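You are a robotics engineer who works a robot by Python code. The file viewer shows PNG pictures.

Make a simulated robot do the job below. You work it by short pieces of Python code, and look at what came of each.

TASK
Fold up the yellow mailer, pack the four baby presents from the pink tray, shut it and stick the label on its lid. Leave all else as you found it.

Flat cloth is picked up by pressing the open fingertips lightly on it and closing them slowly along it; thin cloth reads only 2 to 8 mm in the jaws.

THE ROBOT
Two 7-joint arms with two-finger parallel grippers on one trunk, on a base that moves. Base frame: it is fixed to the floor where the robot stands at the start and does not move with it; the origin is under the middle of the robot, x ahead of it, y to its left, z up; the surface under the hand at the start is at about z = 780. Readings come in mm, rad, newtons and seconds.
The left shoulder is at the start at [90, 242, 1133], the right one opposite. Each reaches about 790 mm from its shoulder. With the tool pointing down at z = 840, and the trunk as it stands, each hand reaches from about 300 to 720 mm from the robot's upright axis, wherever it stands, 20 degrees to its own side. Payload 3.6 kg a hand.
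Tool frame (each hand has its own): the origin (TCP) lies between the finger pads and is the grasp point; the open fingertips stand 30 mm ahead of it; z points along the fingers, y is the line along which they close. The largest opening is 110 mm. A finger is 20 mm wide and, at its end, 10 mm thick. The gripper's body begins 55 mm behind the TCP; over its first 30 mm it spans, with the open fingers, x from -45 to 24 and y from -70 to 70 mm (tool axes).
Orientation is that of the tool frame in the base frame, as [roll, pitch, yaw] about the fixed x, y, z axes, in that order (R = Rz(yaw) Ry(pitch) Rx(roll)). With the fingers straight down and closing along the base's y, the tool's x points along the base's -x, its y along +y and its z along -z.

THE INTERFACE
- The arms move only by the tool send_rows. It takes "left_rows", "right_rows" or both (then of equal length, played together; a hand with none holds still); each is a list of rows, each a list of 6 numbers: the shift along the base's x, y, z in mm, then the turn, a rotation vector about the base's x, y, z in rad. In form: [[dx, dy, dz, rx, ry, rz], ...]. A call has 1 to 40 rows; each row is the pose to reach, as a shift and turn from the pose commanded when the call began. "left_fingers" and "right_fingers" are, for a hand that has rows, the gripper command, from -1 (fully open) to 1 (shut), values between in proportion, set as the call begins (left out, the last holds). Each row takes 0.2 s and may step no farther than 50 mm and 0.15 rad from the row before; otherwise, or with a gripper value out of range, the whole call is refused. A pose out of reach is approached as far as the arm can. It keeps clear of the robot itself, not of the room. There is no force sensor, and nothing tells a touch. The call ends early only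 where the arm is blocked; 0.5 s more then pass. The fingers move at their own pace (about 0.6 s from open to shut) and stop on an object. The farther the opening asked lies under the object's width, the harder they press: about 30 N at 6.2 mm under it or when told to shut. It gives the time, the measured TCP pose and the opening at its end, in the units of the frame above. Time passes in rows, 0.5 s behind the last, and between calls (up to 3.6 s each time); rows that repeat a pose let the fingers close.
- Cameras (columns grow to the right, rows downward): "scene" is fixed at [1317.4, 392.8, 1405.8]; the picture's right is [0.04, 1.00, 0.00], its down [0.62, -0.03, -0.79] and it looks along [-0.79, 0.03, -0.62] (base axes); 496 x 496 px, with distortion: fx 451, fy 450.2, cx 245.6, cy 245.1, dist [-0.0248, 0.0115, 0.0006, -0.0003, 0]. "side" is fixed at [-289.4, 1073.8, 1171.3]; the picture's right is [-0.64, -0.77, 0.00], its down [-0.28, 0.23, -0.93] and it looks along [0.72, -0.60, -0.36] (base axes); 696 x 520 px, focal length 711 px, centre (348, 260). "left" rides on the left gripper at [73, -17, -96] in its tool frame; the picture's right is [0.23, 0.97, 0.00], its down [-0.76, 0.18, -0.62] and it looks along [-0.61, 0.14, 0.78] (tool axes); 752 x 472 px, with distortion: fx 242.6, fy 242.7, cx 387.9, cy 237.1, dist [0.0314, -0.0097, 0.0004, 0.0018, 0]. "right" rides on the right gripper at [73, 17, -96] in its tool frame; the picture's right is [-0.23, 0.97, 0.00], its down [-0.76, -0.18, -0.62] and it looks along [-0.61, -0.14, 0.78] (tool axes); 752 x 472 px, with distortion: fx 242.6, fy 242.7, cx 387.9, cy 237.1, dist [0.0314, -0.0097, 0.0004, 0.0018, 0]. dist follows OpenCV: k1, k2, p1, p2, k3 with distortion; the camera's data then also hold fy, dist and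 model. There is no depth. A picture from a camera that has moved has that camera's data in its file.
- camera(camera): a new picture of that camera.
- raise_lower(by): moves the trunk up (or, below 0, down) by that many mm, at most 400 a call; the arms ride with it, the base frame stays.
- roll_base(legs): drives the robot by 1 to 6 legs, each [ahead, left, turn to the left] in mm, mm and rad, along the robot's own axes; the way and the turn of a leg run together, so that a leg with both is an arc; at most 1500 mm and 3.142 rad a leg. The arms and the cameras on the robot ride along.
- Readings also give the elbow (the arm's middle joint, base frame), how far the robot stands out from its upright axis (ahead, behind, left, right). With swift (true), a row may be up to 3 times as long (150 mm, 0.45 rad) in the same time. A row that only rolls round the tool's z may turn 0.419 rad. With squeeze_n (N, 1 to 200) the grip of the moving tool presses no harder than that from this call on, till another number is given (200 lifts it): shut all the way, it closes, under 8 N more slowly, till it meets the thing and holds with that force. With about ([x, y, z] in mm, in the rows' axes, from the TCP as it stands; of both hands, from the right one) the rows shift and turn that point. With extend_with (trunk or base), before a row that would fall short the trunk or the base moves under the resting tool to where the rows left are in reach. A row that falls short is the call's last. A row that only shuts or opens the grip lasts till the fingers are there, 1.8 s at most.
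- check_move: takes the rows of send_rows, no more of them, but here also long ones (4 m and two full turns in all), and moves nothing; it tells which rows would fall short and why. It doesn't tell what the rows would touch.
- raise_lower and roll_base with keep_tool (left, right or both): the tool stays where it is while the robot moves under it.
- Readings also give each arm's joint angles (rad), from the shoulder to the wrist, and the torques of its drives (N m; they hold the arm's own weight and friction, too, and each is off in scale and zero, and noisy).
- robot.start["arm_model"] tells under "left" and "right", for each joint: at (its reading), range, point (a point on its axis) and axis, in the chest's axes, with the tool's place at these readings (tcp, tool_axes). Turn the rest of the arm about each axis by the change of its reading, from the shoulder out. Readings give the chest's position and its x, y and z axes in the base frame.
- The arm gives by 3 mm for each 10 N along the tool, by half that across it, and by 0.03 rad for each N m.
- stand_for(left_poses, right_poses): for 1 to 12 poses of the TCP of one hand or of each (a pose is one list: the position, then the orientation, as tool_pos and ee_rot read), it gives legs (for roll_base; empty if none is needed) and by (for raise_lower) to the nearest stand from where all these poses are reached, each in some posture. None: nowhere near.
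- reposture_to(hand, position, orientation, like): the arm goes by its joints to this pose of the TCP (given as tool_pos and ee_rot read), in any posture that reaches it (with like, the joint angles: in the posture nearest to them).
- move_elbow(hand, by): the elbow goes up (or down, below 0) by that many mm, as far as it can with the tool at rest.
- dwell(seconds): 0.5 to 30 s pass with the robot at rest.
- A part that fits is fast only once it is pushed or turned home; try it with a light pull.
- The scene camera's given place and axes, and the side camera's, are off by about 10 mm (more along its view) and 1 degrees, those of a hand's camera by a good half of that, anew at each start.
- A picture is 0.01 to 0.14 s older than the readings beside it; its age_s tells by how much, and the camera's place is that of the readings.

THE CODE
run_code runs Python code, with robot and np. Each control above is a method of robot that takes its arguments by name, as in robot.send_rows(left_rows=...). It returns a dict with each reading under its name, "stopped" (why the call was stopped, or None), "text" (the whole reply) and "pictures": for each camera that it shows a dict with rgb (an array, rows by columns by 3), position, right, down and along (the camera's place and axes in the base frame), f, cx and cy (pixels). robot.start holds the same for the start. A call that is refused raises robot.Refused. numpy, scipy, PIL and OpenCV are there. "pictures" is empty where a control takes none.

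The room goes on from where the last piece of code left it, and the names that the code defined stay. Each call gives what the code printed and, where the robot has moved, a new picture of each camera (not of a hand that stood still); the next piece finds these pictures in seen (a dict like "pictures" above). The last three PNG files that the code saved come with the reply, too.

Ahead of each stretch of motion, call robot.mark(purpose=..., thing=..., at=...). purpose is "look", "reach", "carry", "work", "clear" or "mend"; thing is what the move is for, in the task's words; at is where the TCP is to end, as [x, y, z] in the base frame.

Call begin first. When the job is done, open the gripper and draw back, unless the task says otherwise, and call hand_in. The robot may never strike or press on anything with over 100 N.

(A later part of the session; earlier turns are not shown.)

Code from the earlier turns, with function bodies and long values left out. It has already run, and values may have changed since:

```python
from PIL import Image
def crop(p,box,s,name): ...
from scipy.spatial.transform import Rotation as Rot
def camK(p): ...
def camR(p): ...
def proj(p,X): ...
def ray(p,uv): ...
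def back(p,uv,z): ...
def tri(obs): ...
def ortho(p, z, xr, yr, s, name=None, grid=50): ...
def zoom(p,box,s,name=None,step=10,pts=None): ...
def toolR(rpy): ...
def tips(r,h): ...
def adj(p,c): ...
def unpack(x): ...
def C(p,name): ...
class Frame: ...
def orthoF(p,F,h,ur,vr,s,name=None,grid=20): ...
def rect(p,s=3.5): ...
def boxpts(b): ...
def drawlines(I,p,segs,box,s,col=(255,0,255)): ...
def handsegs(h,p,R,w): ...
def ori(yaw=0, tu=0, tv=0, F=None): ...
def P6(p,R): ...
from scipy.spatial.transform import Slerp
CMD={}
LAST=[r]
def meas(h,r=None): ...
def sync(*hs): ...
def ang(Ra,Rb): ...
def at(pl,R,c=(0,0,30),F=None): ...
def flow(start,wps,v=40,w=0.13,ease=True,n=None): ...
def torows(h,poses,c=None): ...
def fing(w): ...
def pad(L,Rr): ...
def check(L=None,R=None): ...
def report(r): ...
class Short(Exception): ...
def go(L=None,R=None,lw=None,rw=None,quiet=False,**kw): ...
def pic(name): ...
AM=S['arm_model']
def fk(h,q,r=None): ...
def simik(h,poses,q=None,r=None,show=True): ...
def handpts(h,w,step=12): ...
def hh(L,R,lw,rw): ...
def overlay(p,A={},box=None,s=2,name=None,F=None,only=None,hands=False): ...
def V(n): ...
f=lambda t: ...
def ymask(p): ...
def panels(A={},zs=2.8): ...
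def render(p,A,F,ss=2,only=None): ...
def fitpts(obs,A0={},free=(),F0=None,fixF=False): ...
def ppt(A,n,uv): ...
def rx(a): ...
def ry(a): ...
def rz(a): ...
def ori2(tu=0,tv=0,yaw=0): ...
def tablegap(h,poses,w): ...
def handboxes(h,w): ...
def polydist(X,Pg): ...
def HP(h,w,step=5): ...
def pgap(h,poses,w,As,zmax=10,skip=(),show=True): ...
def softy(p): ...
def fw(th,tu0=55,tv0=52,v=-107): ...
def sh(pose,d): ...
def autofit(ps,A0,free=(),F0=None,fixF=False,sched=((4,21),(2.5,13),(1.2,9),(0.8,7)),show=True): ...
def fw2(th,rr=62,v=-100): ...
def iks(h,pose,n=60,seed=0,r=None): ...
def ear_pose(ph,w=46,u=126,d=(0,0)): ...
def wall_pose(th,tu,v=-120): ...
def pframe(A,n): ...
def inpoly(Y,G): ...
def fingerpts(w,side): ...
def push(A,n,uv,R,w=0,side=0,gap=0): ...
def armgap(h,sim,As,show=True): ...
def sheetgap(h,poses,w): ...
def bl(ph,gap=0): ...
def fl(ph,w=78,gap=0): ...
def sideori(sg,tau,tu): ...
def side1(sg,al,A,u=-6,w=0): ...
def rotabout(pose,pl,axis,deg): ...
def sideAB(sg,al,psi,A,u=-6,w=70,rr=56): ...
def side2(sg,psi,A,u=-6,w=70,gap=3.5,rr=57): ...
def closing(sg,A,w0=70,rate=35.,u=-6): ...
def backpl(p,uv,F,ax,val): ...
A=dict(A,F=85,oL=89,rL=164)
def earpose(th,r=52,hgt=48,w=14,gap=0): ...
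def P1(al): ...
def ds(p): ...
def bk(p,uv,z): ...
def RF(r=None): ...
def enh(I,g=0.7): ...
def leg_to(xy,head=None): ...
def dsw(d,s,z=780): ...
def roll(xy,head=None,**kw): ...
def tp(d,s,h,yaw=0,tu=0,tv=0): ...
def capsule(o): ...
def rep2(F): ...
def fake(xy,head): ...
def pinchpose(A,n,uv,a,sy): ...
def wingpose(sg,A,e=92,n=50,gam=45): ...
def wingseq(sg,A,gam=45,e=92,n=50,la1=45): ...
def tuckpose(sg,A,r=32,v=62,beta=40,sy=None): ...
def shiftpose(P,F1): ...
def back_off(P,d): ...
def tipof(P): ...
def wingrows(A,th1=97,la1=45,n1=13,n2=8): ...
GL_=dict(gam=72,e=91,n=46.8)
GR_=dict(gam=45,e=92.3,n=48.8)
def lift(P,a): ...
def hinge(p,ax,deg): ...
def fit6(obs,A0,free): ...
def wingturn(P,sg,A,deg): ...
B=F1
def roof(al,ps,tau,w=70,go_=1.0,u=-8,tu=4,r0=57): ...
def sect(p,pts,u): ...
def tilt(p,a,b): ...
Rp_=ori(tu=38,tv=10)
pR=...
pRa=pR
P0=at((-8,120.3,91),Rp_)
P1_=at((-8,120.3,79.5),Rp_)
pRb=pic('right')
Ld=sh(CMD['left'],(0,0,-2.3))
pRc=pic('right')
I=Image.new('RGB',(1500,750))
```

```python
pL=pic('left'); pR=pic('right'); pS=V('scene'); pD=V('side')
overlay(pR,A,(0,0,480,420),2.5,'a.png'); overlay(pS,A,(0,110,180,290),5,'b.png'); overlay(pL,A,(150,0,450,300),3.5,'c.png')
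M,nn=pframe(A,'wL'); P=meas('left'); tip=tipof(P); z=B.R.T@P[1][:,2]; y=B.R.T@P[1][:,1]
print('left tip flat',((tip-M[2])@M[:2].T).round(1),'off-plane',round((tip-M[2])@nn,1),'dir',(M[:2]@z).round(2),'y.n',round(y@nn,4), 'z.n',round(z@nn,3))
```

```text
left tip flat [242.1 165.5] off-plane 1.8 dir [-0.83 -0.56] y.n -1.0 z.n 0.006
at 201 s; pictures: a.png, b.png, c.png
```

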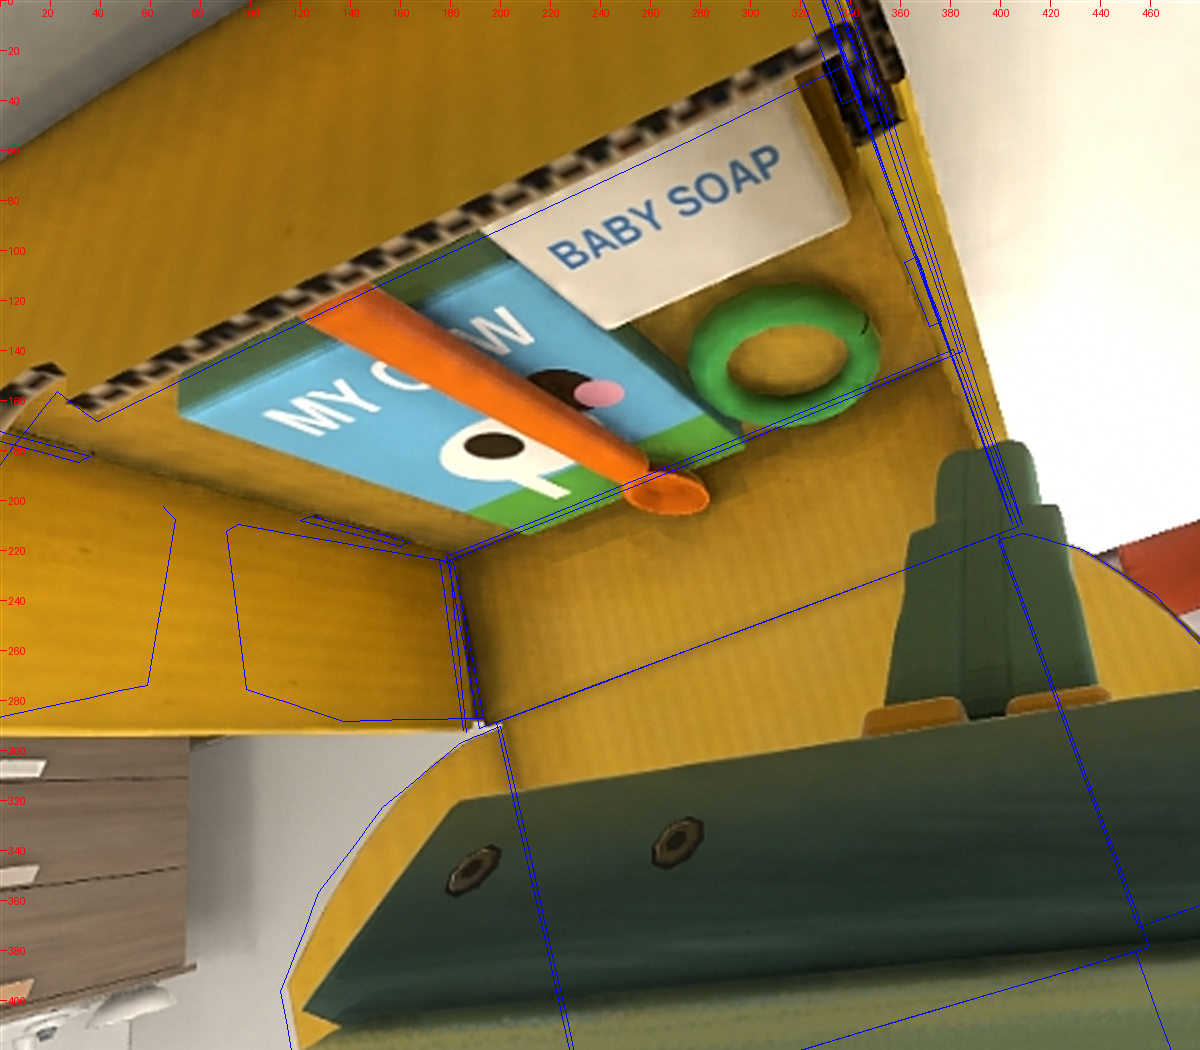

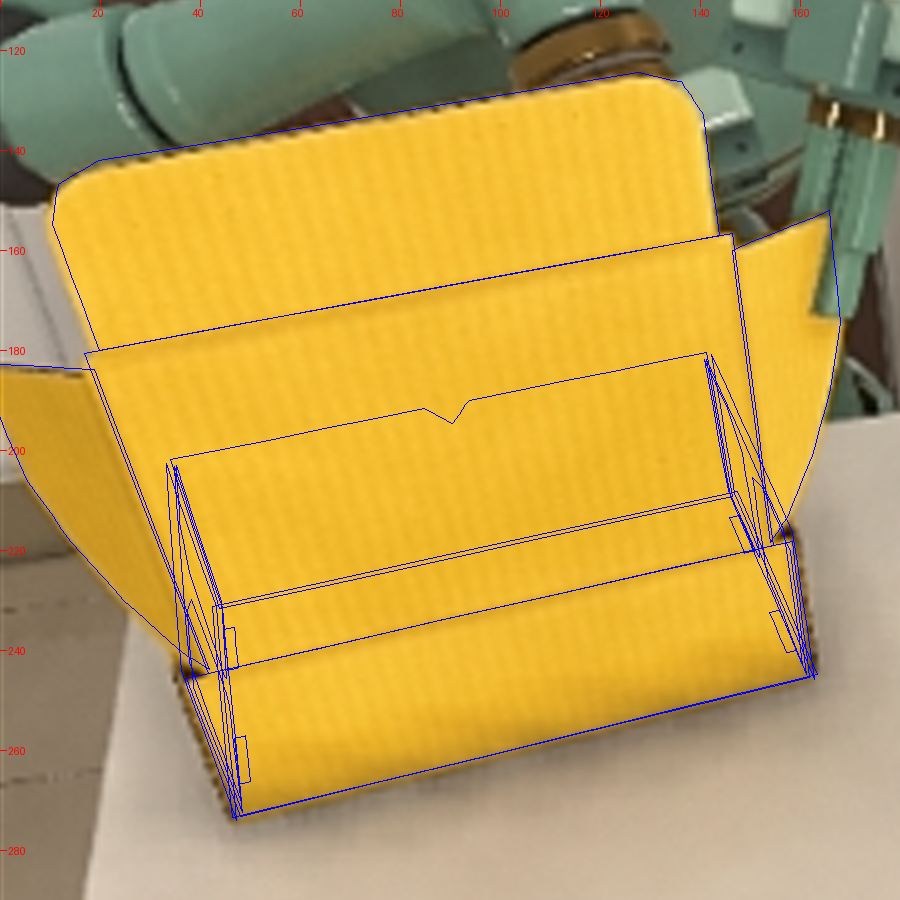

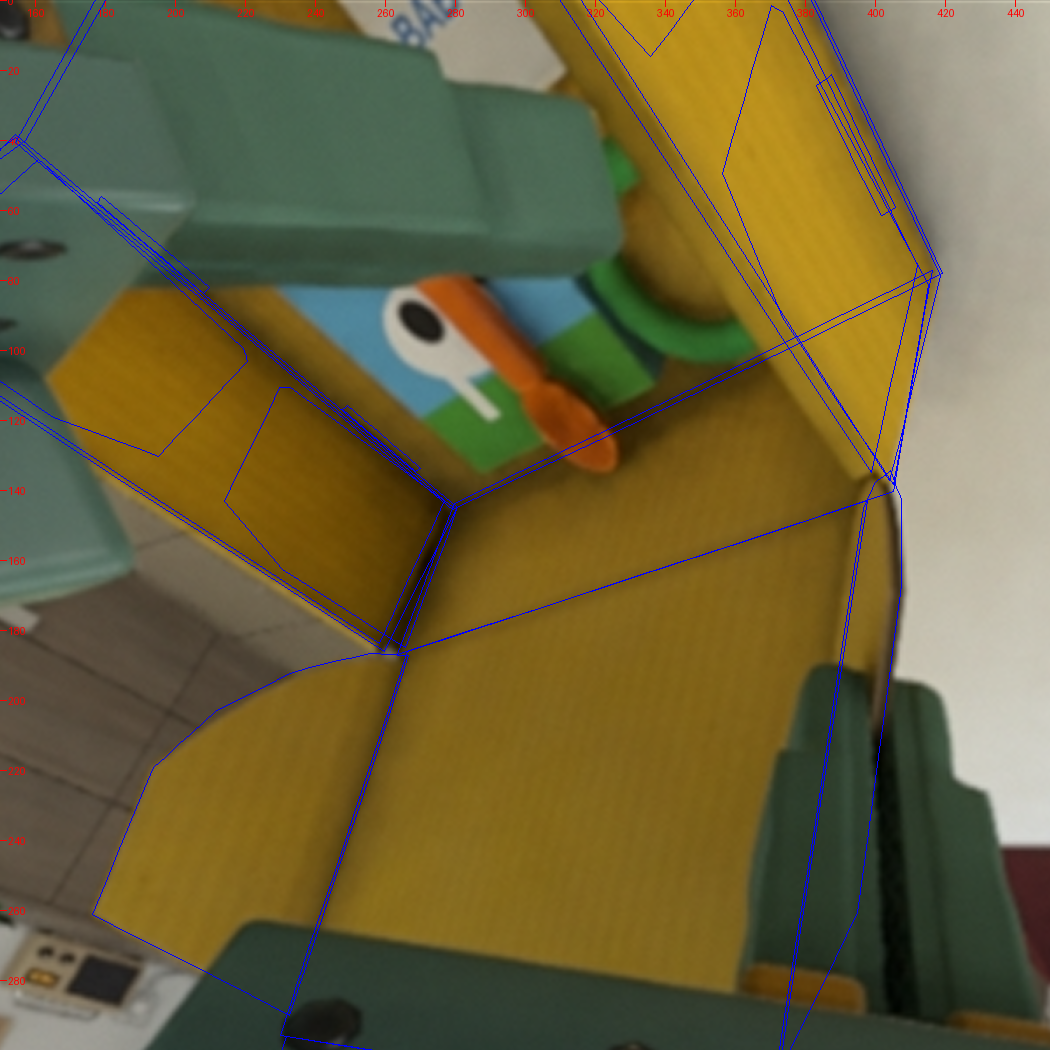

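```python
import inspect
ps=pic('scene'); pd=pic('side'); pr=pic('right')
overlay(ps,A,(60,120,330,390),4,'a.png',hands=True)
overlay(pd,A,(200,130,560,400),3,'b.png',hands=True)
overlay(pr,A,None,1.5,'c.png')
rep2(B); print(GL_,GR_)
```

```text
left tip [ 57.5 148.2 168.5] err [-0.6  1.8  2.8] w 2.2
right tip [-11.4 114.6 101.7] err [ 0.6 -1.3  0.7] w 0.0
{'gam': 72, 'e': 91, 'n': 46.8} {'gam': 45, 'e': 92.3, 'n': 48.8}
at 201 s; pictures: a.png, b.png, c.png
```

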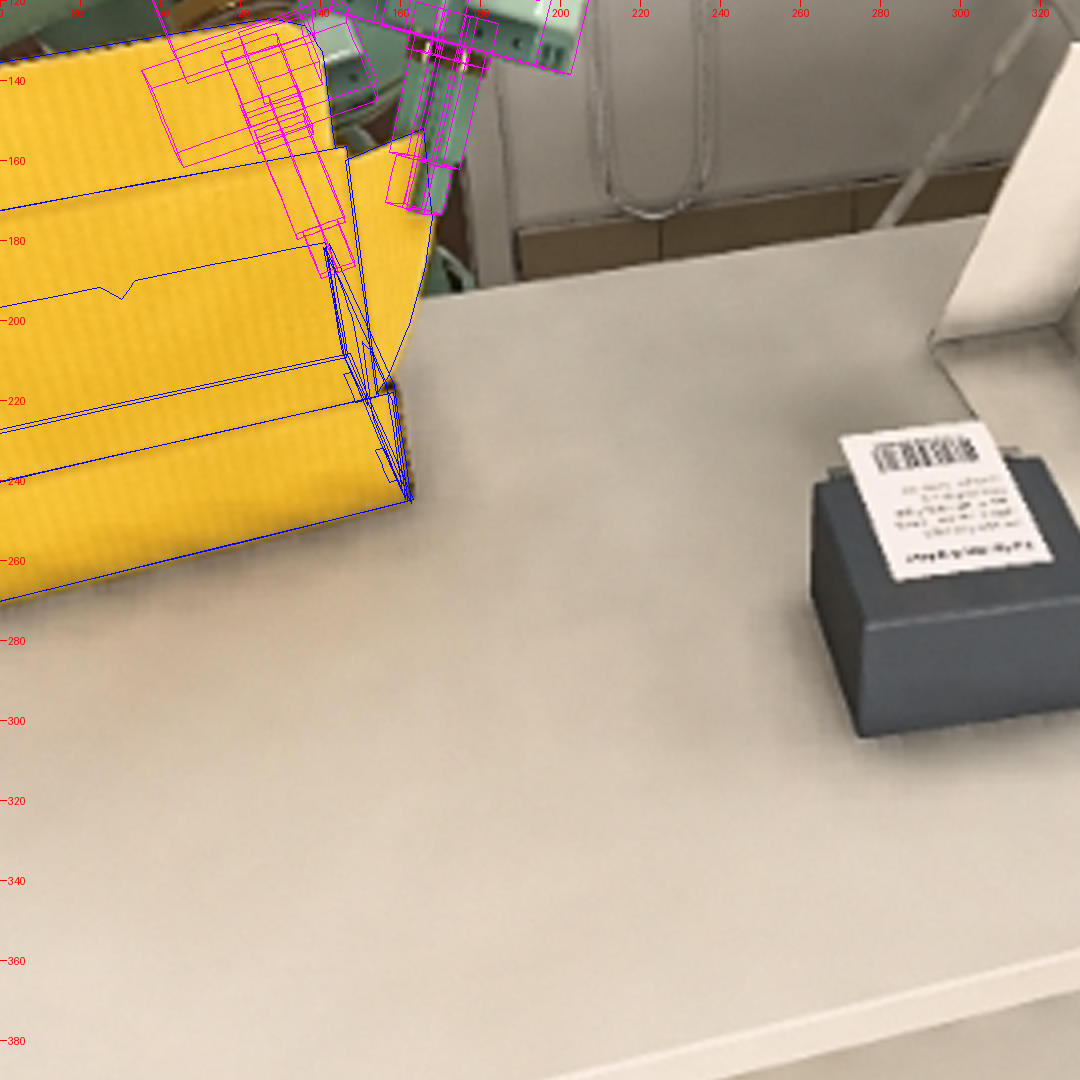

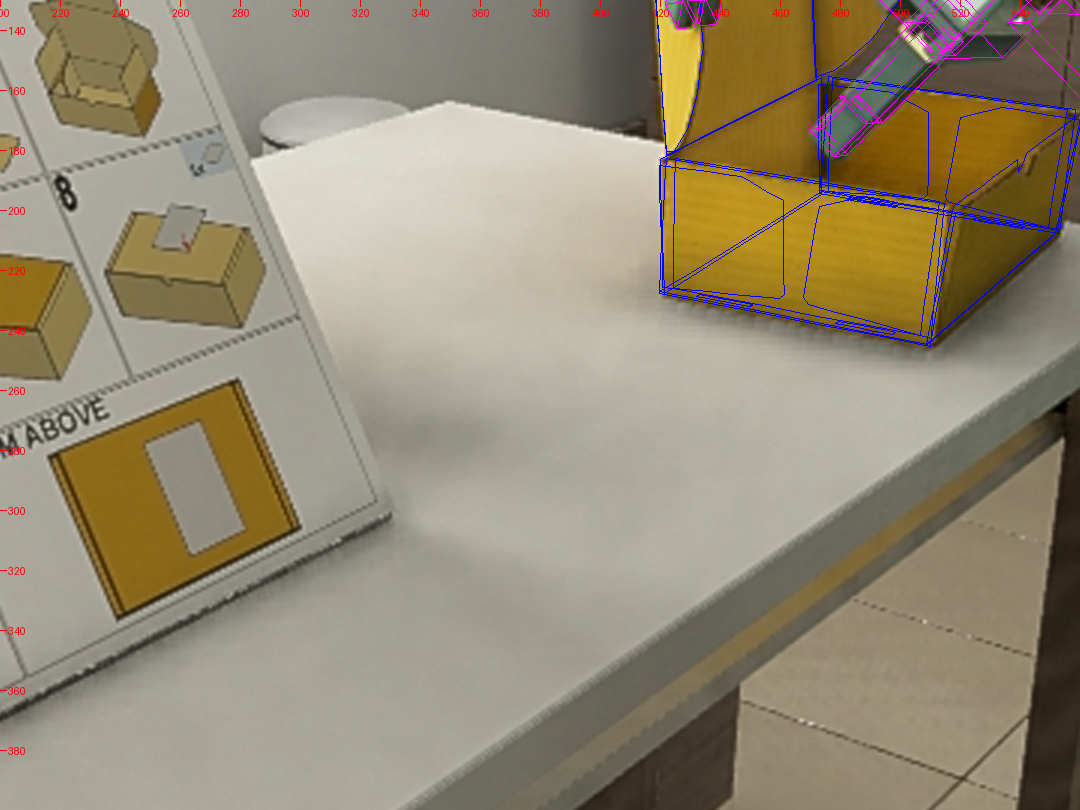

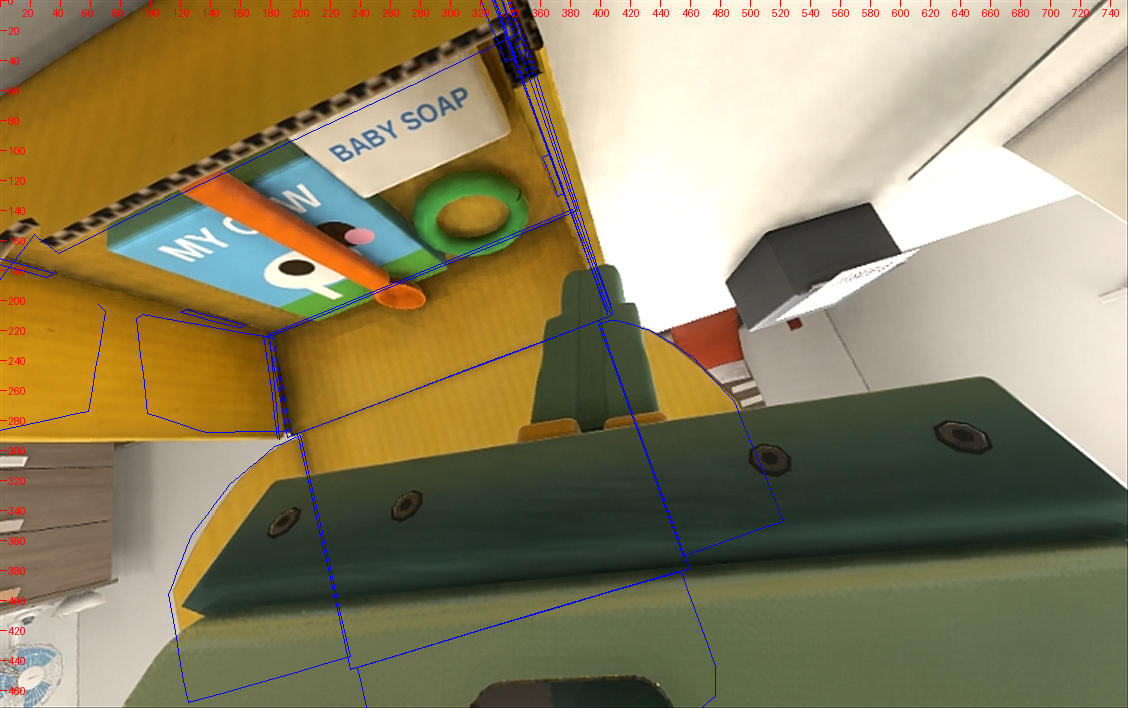

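```python
zoom(ps,(0,0,496,496),2,'a.png',step=40)
zoom(pd,(0,0,696,520),1.6,'b.png',step=40)
pl=pic('left'); overlay(pl,A,None,1.5,'c.png')
print(LAST[0]['text'])
```

```text
clock: 201.0
left_tool_pos: [470.9, 269.1, 974.6]
left_ee_rot: [-3.038, 0.506, 2.749]
left_width: 2.2
left_joint angles: [1.637, 0.717, -1.377, 1.735, 1.749, -1.421, 0.89]
left_joint torques: [15.0, 0.51, 7.53, 0.59, -0.29, 0.18, -0.1]
left_elbow: [189.3, 526.0, 1107.0]
right_tool_pos: [413.2, 196.2, 905.0]
right_ee_rot: [2.924, 0.651, -2.937]
right_width: 0.0
right_joint angles: [1.133, 0.091, -1.161, 1.756, 1.004, -1.857, 1.74]
right_joint torques: [12.92, -3.72, 6.39, 3.52, -0.46, -0.25, 0.11]
right_elbow: [274.4, -138.5, 960.7]
left joints allow a turn about the tool's z of: [3.84, -2.094]
right joints allow a turn about the tool's z of: [1.745, -5.585]
trunk travel left (down, up): [-252.0, 511.0]
robot x, y, heading: [-98.4, 59.2, 0.12]
stands out: [619.0, 288.0, 495.0, 309.0]
chest position: [-29.1, 70.0, 1138.8]
chest axes: [[0.9738, 0.1175, -0.1946], [-0.1198, 0.9928, -0.0002], [0.1932, 0.0235, 0.9809]]
at 201 s; pictures: a.png, b.png, c.png
```

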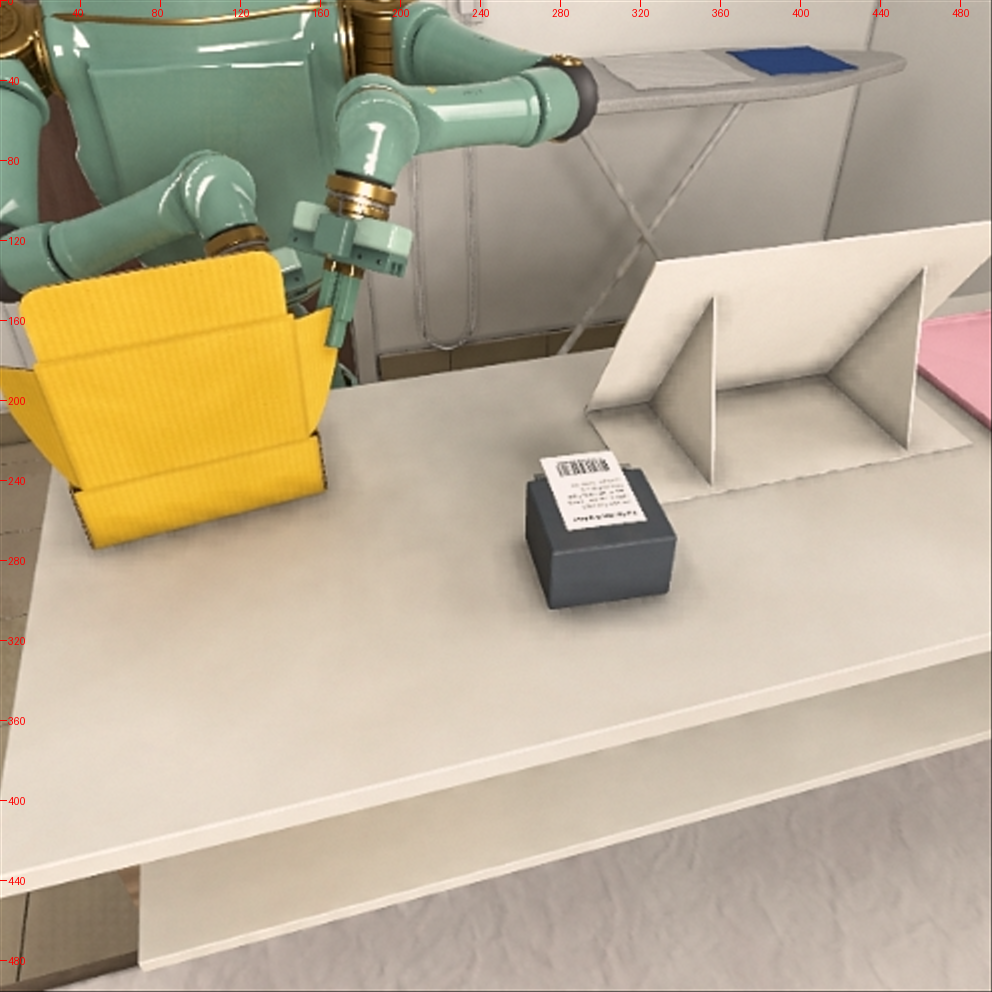

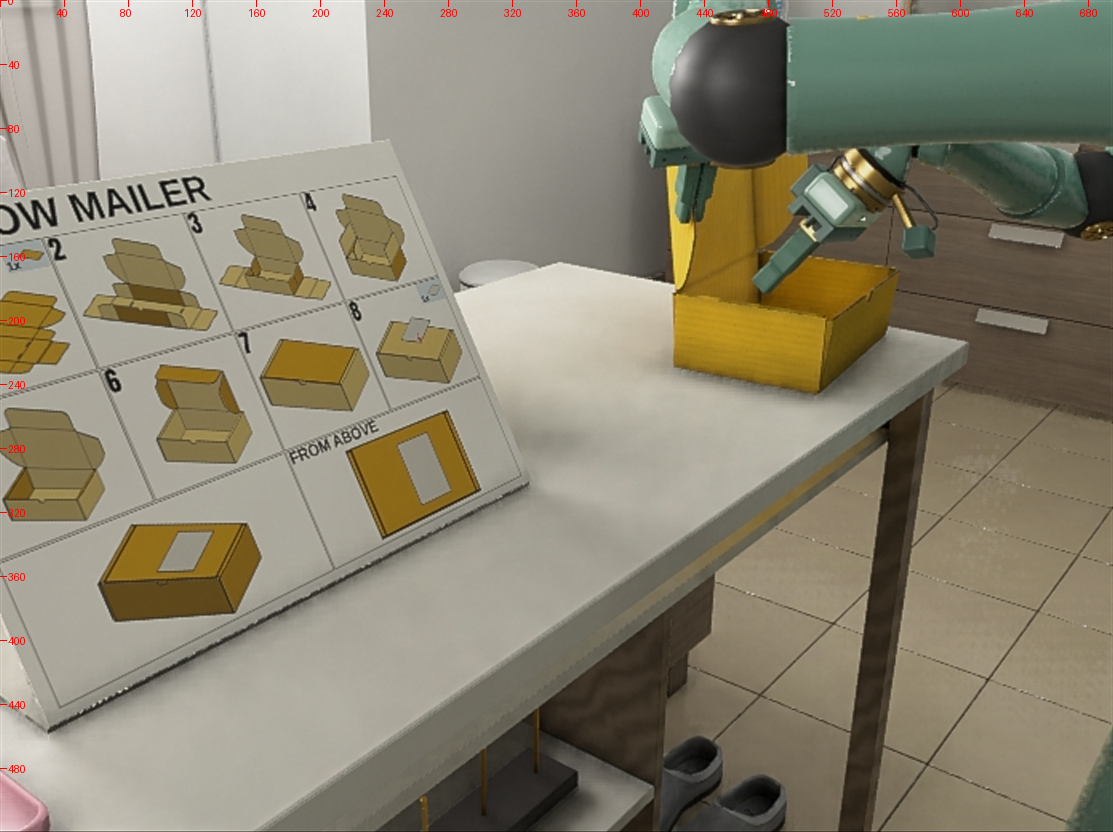

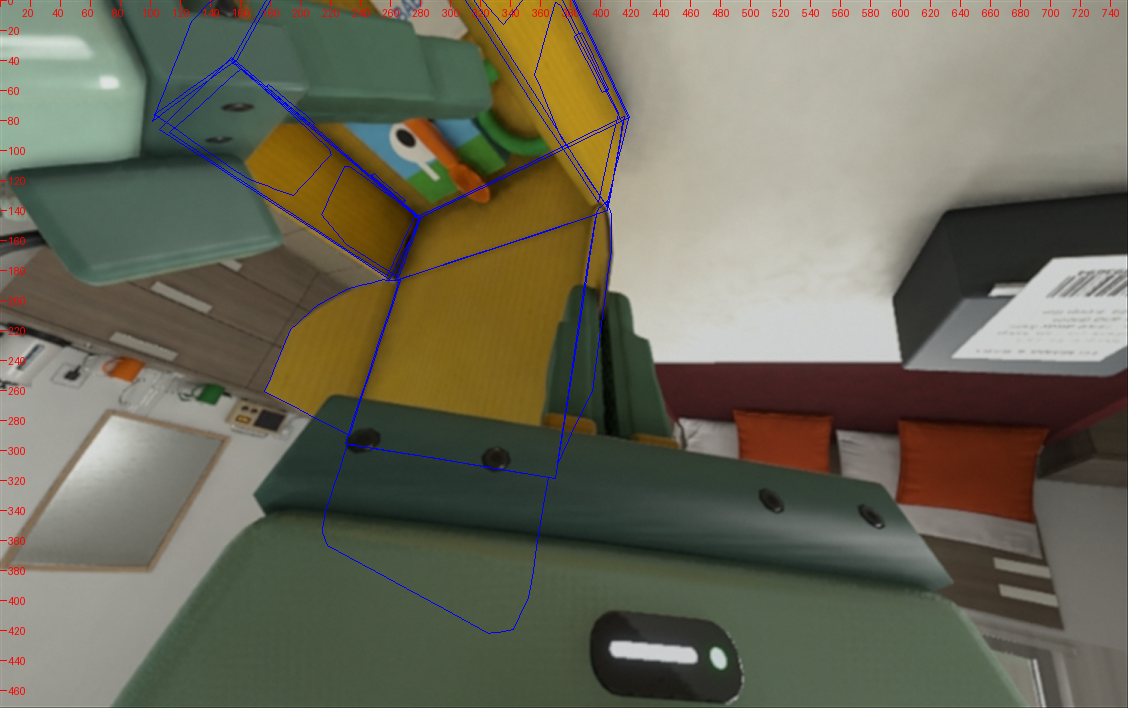

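```python
GL_=dict(gam=56,e=85,n=53.5)
def lam(A): return A['lid']+A['B']-90
def desc(P): return B.l(tipof(P)).round(1),(B.R.T@P[1][:,2]).round(2),(B.R.T@P[1][:,0]).round(2)
print('left model',desc(wingpose(1,A,**GL_)),'cmd',desc(CMD['left']), np.degrees(ang(wingpose(1,A,**GL_)[1],CMD['left'][1])))
for gam in (45,56):
    GR_=dict(gam=gam,e=90,n=51)
    G=wingpose(-1,A,**GR_); print('gam',gam,desc(G))
    pre=back_off(G,62)
    mid=at((-20,-40,190),Slerp([0,1],Rot.from_matrix([CMD['right'][1],G[1]]))(0.45).as_matrix())
    mid2=at(B.l(tipof(pre))+np.array([-18,22,8]),Slerp([0,1],Rot.from_matrix([CMD['right'][1],G[1]]))(0.88).as_matrix())
    Rr=flow(CMD['right'],[mid,mid2,pre,G]); print(len(Rr))
    pgap('right',Rr,26,A,zmax=30); hh(None,Rr,2,26); s1=simik('right',Rr); armgap('right',s1,A)
    As=[{**A,'wL':A['wL']+(100-A['wL'])*x,'wR':A['wR']+(100-A['wR'])*x} for x in np.linspace(0,1,9)[1:]]
    As+=[{**As[-1],'lid':l} for l in np.linspace(A['lid'],52,10)[1:]]
    L=[wingpose(1,a,**GL_) for a in As]; R=[wingpose(-1,a,**GR_) for a in As]
    hh(L,R,2,2); pgap('left',L,2,As,skip=('wL',),zmax=30); pgap('right',R,2,As,skip=('wR',),zmax=30); tablegap('left',L,2); tablegap('right',R,2)
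    s2=simik('right',R,q=s1[-1][0]); s3=simik('left',L)
    print(desc(L[7]),desc(R[7]),desc(L[-1]),desc(R[-1]))
    check([CMD['left']]*len(Rr)+L,Rr+R)
```

```text
left model (array([-379.7,  184.3, -611.7]), array([ 0.29, -0.39, -0.87]), array([-0.66,  0.58, -0.48])) cmd (array([-381.4,  181.8, -614.4]), array([ 0.29, -0.39, -0.87]), array([-0.65,  0.59, -0.48])) 0.35757743542295517
gam 45 (array([-477.7,  -93.2, -606.7]), array([ 0.45,  0.45, -0.77]), array([-0.63, -0.45, -0.63]))
74
panel gap iL:30 iL:48 iL:70 iL:92 lid:95 lid:97 lid:99 lid:101 lid:104 wR:101 wR:98 iR:90 iR:78 iR:64 iR:47 F:29 F:15 F:17 FR:39 FR:62 oR:87 oR:121 oR:158 oR:188 oR:224 oR:265 oR:309 oR:354 oR:398 oR:440 oR:481 oR:519 oR:553 oR:582 oR:605 oR:621 oR:631 oR:633 oR:628 oR:617 oR:601 oR:579 oR:553 oR:521 oR:487 oR:450 oR:412 oR:373 oR:332 oR:293 oR:256 oR:222 oR:194 oR:164 oR:132 oR:107 oR:90 F:75 F:59 F:53 oR:59 oR:69 oR:82 wR:77 wR:67 wR:57 wR:48 wR:40 wR:34 wR:30 wR:26 wR:14 wR:11 wR:12
hand gap [ 43  49  64  80  97 114 131 146 158 167 177 187 198 211 225 241 259 279 302 328 357 387 421 457 494 533 574 616 657 698 737 773 805 833 855 872 882
 884 880 869 853 832 807 778 747 713 678 643 607 573 539 508 478 450 426 404 386 369 355 341 327 316 307 300 294 290 287 285 283 281 279 274 268 256]
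right maxerr 302.2 1.138 margin [0.72 0.52 0.   0.   0.13 1.   0.  ] qend [ 1.84  0.78 -1.74  1.38 -1.46  0.94 -3.  ]
arm gap F:116 F:130 F:143 F:155 F:166 wR:168 wR:162 wR:159 wR:157 wR:156 wR:157 wR:157 wR:160 F:161 F:151 F:141 F:132 F:126 F:125 F:130 F:144 F:165 F:192 oR:220 oR:249 oR:283 oR:321 oR:360 oR:401 oR:441 F:406 F:415 F:393 F:421 F:397 F:426 F:401 F:431 F:404 F:433 F:402 F:430 F:393 F:423 F:364 F:100 oR:414 oR:378 oR:342 oR:309 oR:278 oR:251 oR:229 F:206 F:185 F:171 F:162 F:157 F:162 F:168 oR:177 wR:180 wR:172 wR:166 wR:161 wR:157 wR:154 wR:151 wR:148 wR:144 wR:140 wR:126 wR:103 wR:98
hand gap [235 211 188 164 142 120  93  61  61  61  61  61  61  61  61  61  61]
panel gap lid:44 lid:44 lid:44 lid:44 lid:44 lid:44 lid:43 lid:41 lid:41 lid:41 lid:41 lid:41 lid:41 iL:37 iL:27 iL:17 iL:7
panel gap lid:43 lid:43 lid:43 lid:43 lid:43 lid:43 lid:42 lid:40 lid:40 lid:40 lid:40 lid:40 lid:40 lid:40 iR:32 F:21 F:8
table gap [163 164 164 165 165 166 166 165 160 153 145 137 128 104  80  56  31]
table gap [167 167 168 168 168 169 169 168 163 157 149 129 106  83  59  36  12]
right maxerr 144.8 0.728 margin [0.53 0.   0.   0.3  0.   0.98 0.  ] qend [ 2.19 -0.4  -2.57  2.08 -2.86  1.88 -0.17]
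left maxerr 0.1 0.001 margin [1.06 0.6  0.58 0.56 1.04 0.22 0.  ] qend [ 1.21  0.23 -1.75  1.84  0.72 -2.63  3.  ]
(array([-408.8,  145. , -609.9]), array([ 0.44,  0.1 , -0.89]), array([-0.88, -0.14, -0.45])) (array([-474.3,  -50.2, -605.2]), array([ 0.6 , -0.12, -0.79]), array([-0.78,  0.12, -0.61])) (array([-462.2,  163.8, -681.5]), array([ 0.98,  0.1 , -0.16]), array([-0.15, -0.14, -0.98])) (array([-532.5,  -29.7, -676.2]), array([ 0.99, -0.12,  0.03]), array([ 0.04,  0.12, -0.99]))
right hand would fall short: row 15, 16, 17, 18, 19, 20 (row 15: the arm is stretched; short by 74.0 mm and 0.035 rad; another posture of the arm reaches the last pose; with extend_with the robot looks for a place from which the rows are in reach)
gam 56 (array([-477.7,  -93.2, -606.7]), array([ 0.32,  0.36, -0.88]), array([-0.7 , -0.53, -0.47]))
74
panel gap iL:30 iL:48 iL:70 iL:92 lid:95 lid:96 lid:98 lid:101 lid:103 wR:101 wR:99 iR:91 iR:80 iR:66 iR:49 F:30 F:15 F:15 F:37 FR:60 oR:84 F:118 oR:145 oR:174 oR:210 oR:251 oR:294 oR:336 oR:378 oR:418 oR:454 oR:487 oR:515 oR:540 oR:560 oR:574 oR:581 oR:581 oR:575 oR:564 oR:546 oR:524 oR:498 oR:470 oR:438 oR:405 oR:369 oR:331 oR:292 oR:254 oR:217 oR:182 oR:154 F:132 oR:107 oR:85 oR:70 FR:53 F:40 oR:43 oR:58 oR:73 wR:69 wR:59 wR:50 wR:42 wR:34 wR:29 wR:27 wR:27 wR:25 wR:14 wR:11 wR:12
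hand gap [ 43  47  62  77  93 109 125 140 151 161 170 180 190 202 216 231 249 268 290 316 345 374 407 442 479 517 557 597 637 673 708 741 771 795 815 829 837
 837 832 821 805 784 759 731 700 668 636 603 569 535 502 471 443 417 393 373 354 338 325 315 305 298 293 289 286 283 280 278 276 274 272 268 257 247]
right maxerr 751.5 2.915 margin [0.71 0.   0.   0.11 0.   0.   0.  ] qend [ 1.79  0.67 -1.57  1.24 -1.71  1.29 -3.  ]
arm gap F:117 F:131 F:145 F:158 tuck:166 tuck:166 wR:162 wR:158 wR:155 wR:154 wR:154 wR:153 wR:154 wR:157 F:156 F:144 F:132 F:123 F:117 F:119 F:129 F:147 F:173 F:201 oR:228 oR:260 oR:296 oR:335 oR:374 oR:413 oR:431 F:391 F:408 F:386 F:391 F:377 F:374 F:375 F:366 F:378 F:365 F:394 F:375 F:395 F:467 F:278 F:276 oR:329 oR:293 oR:259 oR:229 oR:204 F:181 F:158 F:141 F:133 F:130 F:138 oR:150 wR:169 wR:153 wR:146 wR:142 wR:141 wR:141 wR:141 wR:142 wR:142 wR:142 wR:141 wR:138 wR:125 wR:120 wR:97
hand gap [227 204 182 160 139 119  93  62  62  62  62  62  62  62  62  62  62]
panel gap lid:44 lid:44 lid:44 lid:44 lid:44 lid:44 lid:43 lid:41 lid:41 lid:41 lid:41 lid:41 lid:41 iL:37 iL:27 iL:17 iL:7
panel gap lid:41 lid:41 lid:41 lid:41 lid:41 lid:41 lid:40 lid:39 lid:39 lid:39 lid:39 lid:39 lid:39 lid:39 iR:32 iR:22 iR:12
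table gap [163 164 164 165 165 166 166 165 160 153 145 137 128 104  80  56  31]
table gap [168 169 169 170 170 170 170 170 165 158 151 142 133 110  86  61  37]
right maxerr 140.5 0.627 margin [0.58 0.   0.   0.3  0.   1.23 0.  ] qend [ 2.31 -0.4  -2.57  2.18 -2.86  1.64 -0.1 ]
left maxerr 0.1 0.001 margin [1.06 0.6  0.58 0.56 1.04 0.22 0.  ] qend [ 1.21  0.23 -1.75  1.84  0.72 -2.63  3.  ]
(array([-408.8,  145. , -609.9]), array([ 0.44,  0.1 , -0.89]), array([-0.88, -0.14, -0.45])) (array([-474.3,  -50.2, -605.2]), array([ 0.44, -0.1 , -0.89]), array([-0.88,  0.14, -0.45])) (array([-462.2,  163.8, -681.5]), array([ 0.98,  0.1 , -0.16]), array([-0.15, -0.14, -0.98])) (array([-532.5,  -29.7, -676.2]), array([ 0.98, -0.1 , -0.16]), array([-0.15,  0.14, -0.98]))
right hand would fall short: row 15, 16, 17, 18, 19 (row 15: the arm is stretched; short by 45.0 mm and 0.017 rad; another posture of the arm reaches the last pose; with extend_with the robot looks for a place from which the rows are in reach)
at 201 s; pictures: scene, side
```

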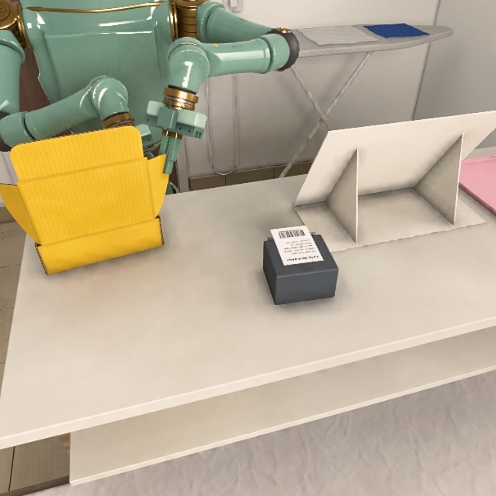

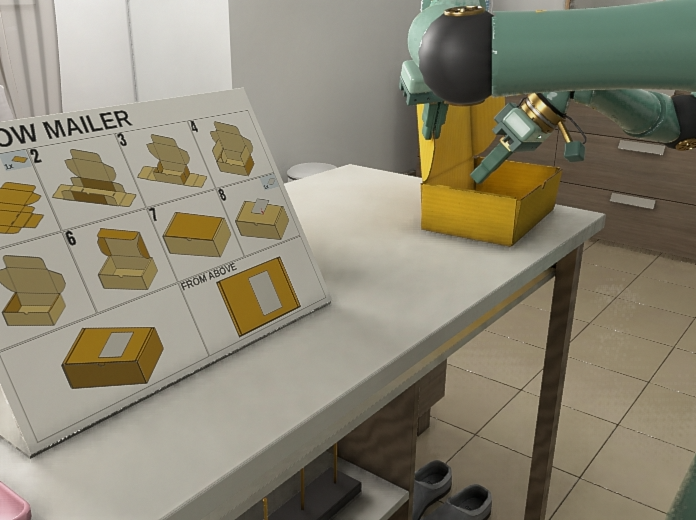

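```python
def desc(P): return tipof(P).round(1),(B.R.T@P[1][:,2]).round(2),(B.R.T@P[1][:,0]).round(2)
def sl(Ra,Rb,x): return Slerp([0,1],Rot.from_matrix([Ra,Rb]))(x).as_matrix()
GR_=dict(gam=45,e=92,n=50)
G=wingpose(-1,A,**GR_); print(desc(G))
pre=back_off(G,55)
mid=at((-12,-20,185),sl(CMD['right'][1],G[1],0.5))
mid2=at(tipof(pre)+np.array([-16,8,12]),sl(CMD['right'][1],G[1],0.92))
Rr=flow(CMD['right'],[mid,mid2,pre,G]); print(len(Rr))
pgap('right',Rr,26,A,zmax=30); hh(None,Rr,2,26); s1=simik('right',Rr); armgap('right',s1,A)
print(np.array([tipof(p) for p in Rr]).round())
As=[{**A,'wL':A['wL']+(102-A['wL'])*x,'wR':A['wR']+(102-A['wR'])*x} for x in np.linspace(0,1,9)[1:]]
As+=[{**As[-1],'lid':l} for l in np.linspace(A['lid'],50,10)[1:]]
L=[wingpose(1,a,**GL_) for a in As]; R=[wingpose(-1,a,**GR_) for a in As]
hh(L,R,2,2); pgap('left',L,2,As,skip=('wL',),zmax=30); pgap('right',R,2,As,skip=('wR',),zmax=30); tablegap('left',L,2); tablegap('right',R,2)
s2=simik('right',R,q=s1[-1][0]); s3=simik('left',L)
print(desc(L[7]),desc(R[7]),desc(L[-1]),desc(R[-1]))
check([CMD['left']]*len(Rr)+L,Rr+R)
print(AM['right']['range'])
```

```text
(array([  59.5, -144.1,  175.2]), array([ 0.45,  0.45, -0.77]), array([-0.63, -0.45, -0.63]))
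13
panel gap iL:29 iL:46 iL:70 F:95 lid:96 lid:94 wR:73 wR:43 wR:32 wR:30 wR:14 wR:6 wR:12
hand gap [ 45  51  68  91 117 149 184 221 251 268 277 273 255]
right maxerr 0.0 0.0 margin [1.65 0.55 1.43 0.56 0.94 1.   1.31] qend [ 1.27  0.53 -0.7   1.35  1.79 -1.65  0.15]
arm gap F:116 F:129 F:144 F:159 wR:163 wR:149 wR:142 wR:145 wR:149 wR:147 wR:128 wR:106 wR:79
[[ -14.   99.  114.]
 [ -15.   80.  128.]
 [ -16.   57.  143.]
 [ -15.   31.  159.]
 [ -14.    1.  176.]
 [ -11.  -33.  190.]
 [  -9.  -75.  206.]
 [  -4. -115.  219.]
 [   6. -146.  227.]
 [  22. -163.  229.]
 [  39. -169.  211.]
 [  50. -162.  194.]
 [  59. -144.  175.]]
hand gap [234 209 184 160 137 115  84  51  51  51  51  51  51  51  51  51  51]
panel gap lid:44 lid:44 lid:44 lid:44 lid:44 lid:44 lid:43 lid:41 lid:41 lid:41 lid:41 lid:41 lid:41 iL:39 iL:30 iL:20 iL:11
panel gap lid:42 lid:42 lid:42 lid:42 lid:42 lid:42 lid:40 lid:38 lid:38 lid:38 lid:38 lid:38 lid:38 lid:38 iR:37 F:27 F:14
table gap [163 164 165 165 165 166 166 165 160 154 146 138 130 110  87  64  40]
table gap [169 169 170 170 170 171 170 170 165 159 152 135 113  91  68  46  24]
right maxerr 0.0 0.0 margin [1.63 0.8  1.28 0.42 1.17 0.86 0.87] qend [ 0.81  0.65 -1.28  1.97 -0.43 -1.35  2.14]
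left maxerr 0.1 0.001 margin [1.05 0.61 0.62 0.59 1.02 0.2  0.  ] qend [ 1.2   0.22 -1.7   1.84  0.75 -2.64  3.  ]
(array([ 44.7, 100.9, 170.1]), array([ 0.44,  0.12, -0.89]), array([-0.88, -0.17, -0.45])) (array([  49. , -101.6,  176.6]), array([ 0.6 , -0.15, -0.79]), array([-0.78,  0.15, -0.61])) (array([-11.3, 100.9, 102.2]), array([ 0.97,  0.12, -0.2 ]), array([-0.18, -0.17, -0.97])) (array([ -13.8, -101.6,  109.6]), array([ 0.99, -0.15, -0.01]), array([ 0.01,  0.15, -0.99]))
every row is in reach
[[-1.15192, 2.96706], [-0.40143, 2.56563], [-2.56563, 2.56563], [0.03491, 2.51327], [-2.86234, 2.86234], [-2.86234, 2.86234], [-3.00197, 3.00197]]
at 201 s; pictures: scene, side
```

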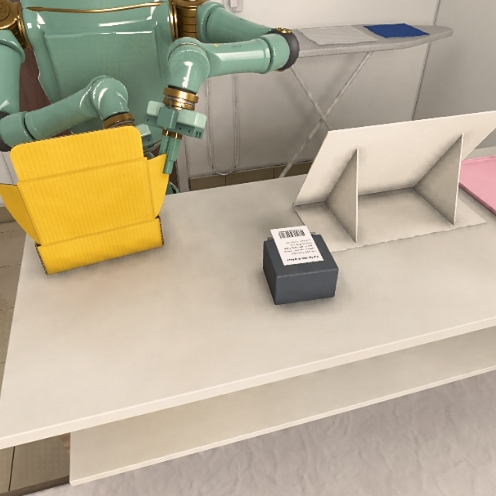

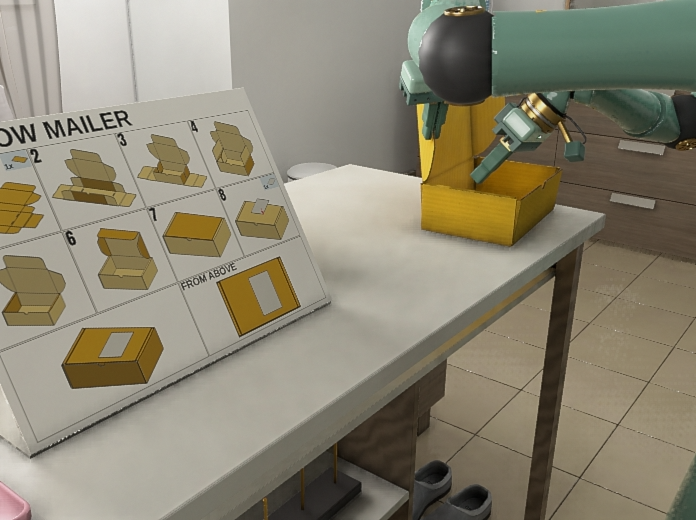

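```python
Rr=flow(CMD['right'],[mid,mid2,pre,back_off(G,28),G],v=36)
g=pgap('right',Rr,30,A,zmax=30)
if min(d for n,d in g)>=8:
    robot.mark(purpose='reach',thing='right wing of the mailer lid',at=[float(x) for x in G[0]])
    go(R=Rr,rw=30,squeeze_n=40,quiet=True); rep2(B)
    overlay(pic('right'),A,None,1.5,'a.png'); overlay(pic('scene'),A,(0,90,200,290),5,'b.png',hands=True)
```

```text
panel gap iL:28 iL:43 iL:64 iL:89 lid:95 lid:94 wR:88 wR:57 wR:35 wR:31 wR:27 wR:14 wR:14 wR:14
left tip [ 57.7 148.2 168.1] err [-0.4  1.8  2.4] w 2.2
right tip [  57.5 -142.7  173.5] err [-2.   1.4 -1.7] w 30.1
at 204 s; pictures: scene, right, side, a.png, b.png
```

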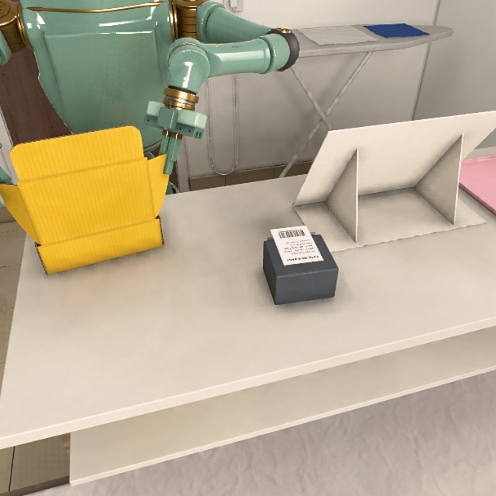

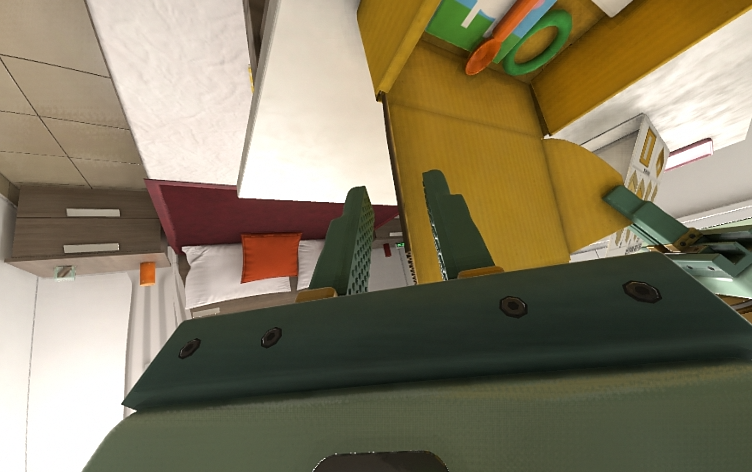

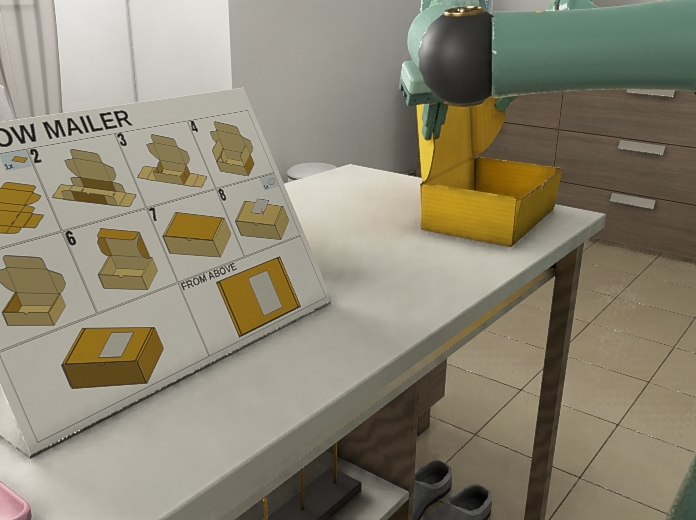

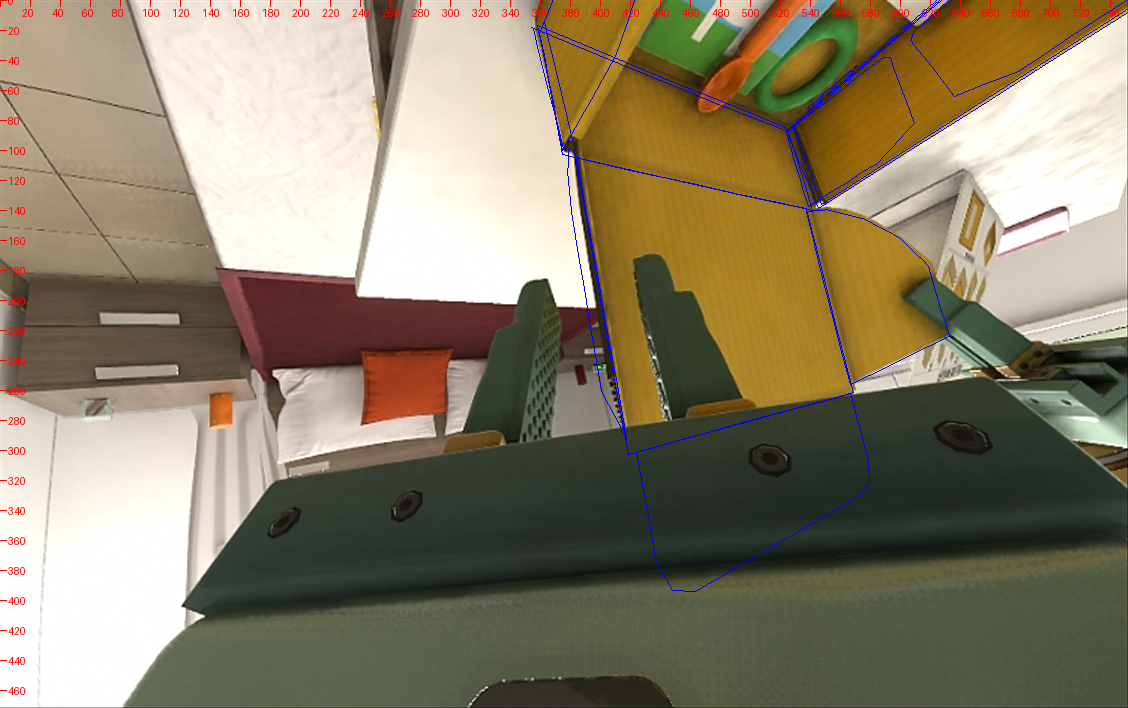

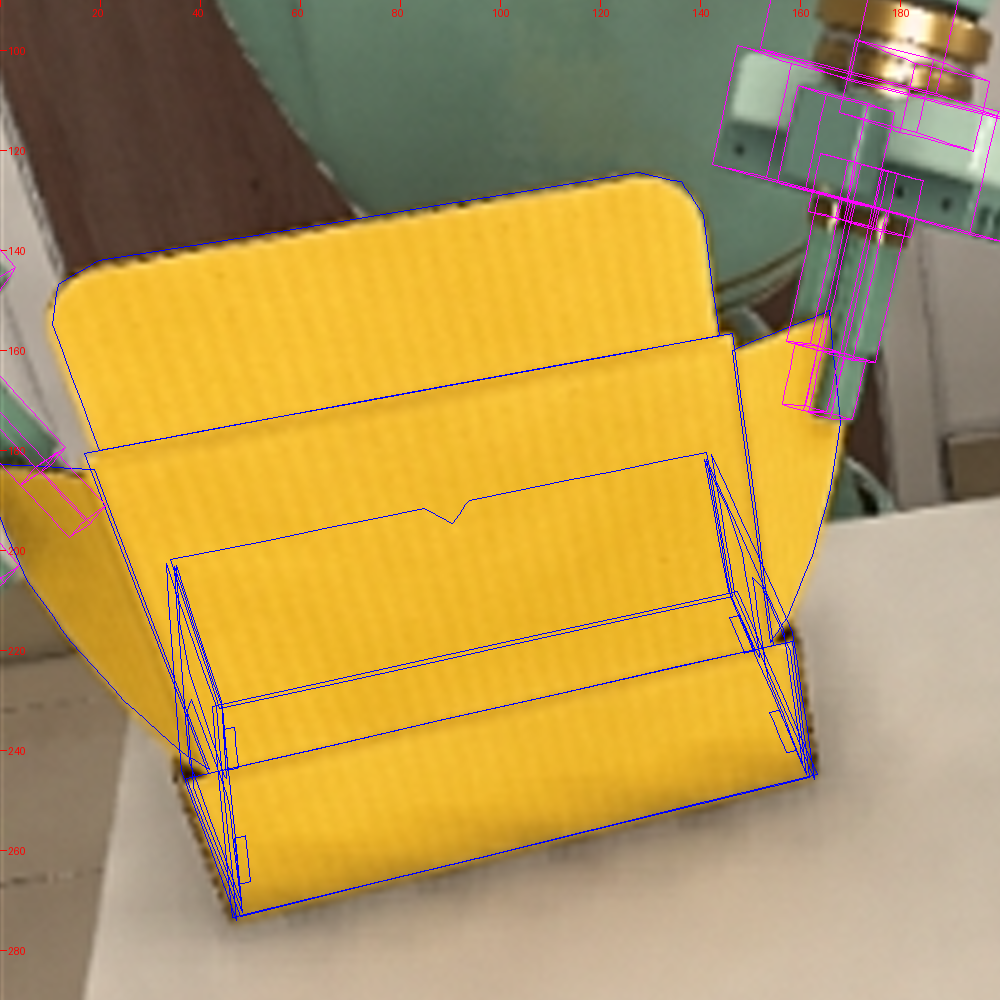

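```python
robot.mark(purpose='work',thing='wings of the mailer lid',at=[float(x) for x in R[7][0]])
go(R=[CMD['right']]*2,rw=0,squeeze_n=40,quiet=True); rep2(B)
PL0,PR0,A0_=CMD['left'],CMD['right'],dict(A)
def inflat(P,n,A):
    M,nn=pframe(A,n); t=tipof(P)-M[2]; z=B.R.T@P[1][:,2]; y=B.R.T@P[1][:,1]
    return (t@M[0]).round(1),(t@M[1]).round(1),(t@nn).round(1),np.degrees(np.arctan2(abs(z@M[0]),abs(z@M[1]))).round(1),np.degrees(np.arcsin([y@M[0],y@M[1]])).round(1)
print('L',inflat(meas('left'),'wL',A),inflat(PL0,'wL',A)); print('R',inflat(meas('right'),'wR',A),inflat(PR0,'wR',A))
ease=lambda n:(lambda x:x-0.3*np.sin(2*np.pi*x)/(2*np.pi))(np.arange(1,n+1)/n)
L=[wingturn(PL0,1,A,(102-A['wL'])*x) for x in ease(10)]; R=[wingturn(PR0,-1,A,(102-A['wR'])*x) for x in ease(10)]
print(desc(L[-1]),desc(R[-1]))
if LAST[0]['right_width']<5 and hh(L,R,2,2)>30 and abs(tipof(L[-1])[1]-101)<6 and abs(tipof(R[-1])[1]+101)<6:
    go(L,R,quiet=True); rep2(B); A.update(wL=102,wR=102)
    overlay(pic('right'),A,None,1.5,'a.png'); overlay(pic('left'),A,None,1.5,'b.png'); overlay(pic('scene'),A,(0,90,200,290),5,'c.png',hands=True)
```

```text
left tip [ 57.8 148.4 168. ] err [-0.4  1.9  2.3] w 2.2
right tip [  60.4 -143.9  173.7] err [ 1.   0.3 -1.5] w 2.4
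L (np.float64(241.7), np.float64(165.4), np.float64(1.5), np.float64(55.5), array([ 0.1, -0.3])) (np.float64(239.2), np.float64(163.8), np.float64(2.3), np.float64(56.2), array([ 0. , -0.3]))
R (np.float64(247.6), np.float64(-161.0), np.float64(-0.5), np.float64(45.1), array([0.1, 0.1])) (np.float64(249.0), np.float64(-162.0), np.float64(-0.0), np.float64(45.0), array([-0., -0.]))
(array([ 46.5,  98.9, 167. ]), array([ 0.44,  0.11, -0.89]), array([-0.88, -0.17, -0.45])) (array([  49. , -101.6,  176.6]), array([ 0.6 , -0.15, -0.79]), array([-0.78,  0.15, -0.61]))
hand gap [242 225 205 182 158 134 114  90  68  50]
left tip [ 45.8 100.  170.4] err [-0.8  1.2  3.4] w 2.2
right tip [  49.6 -101.9  176.4] err [ 0.6 -0.3 -0.2] w 2.4
at 207 s; pictures: scene, right, left, side, a.png, b.png, c.png
```

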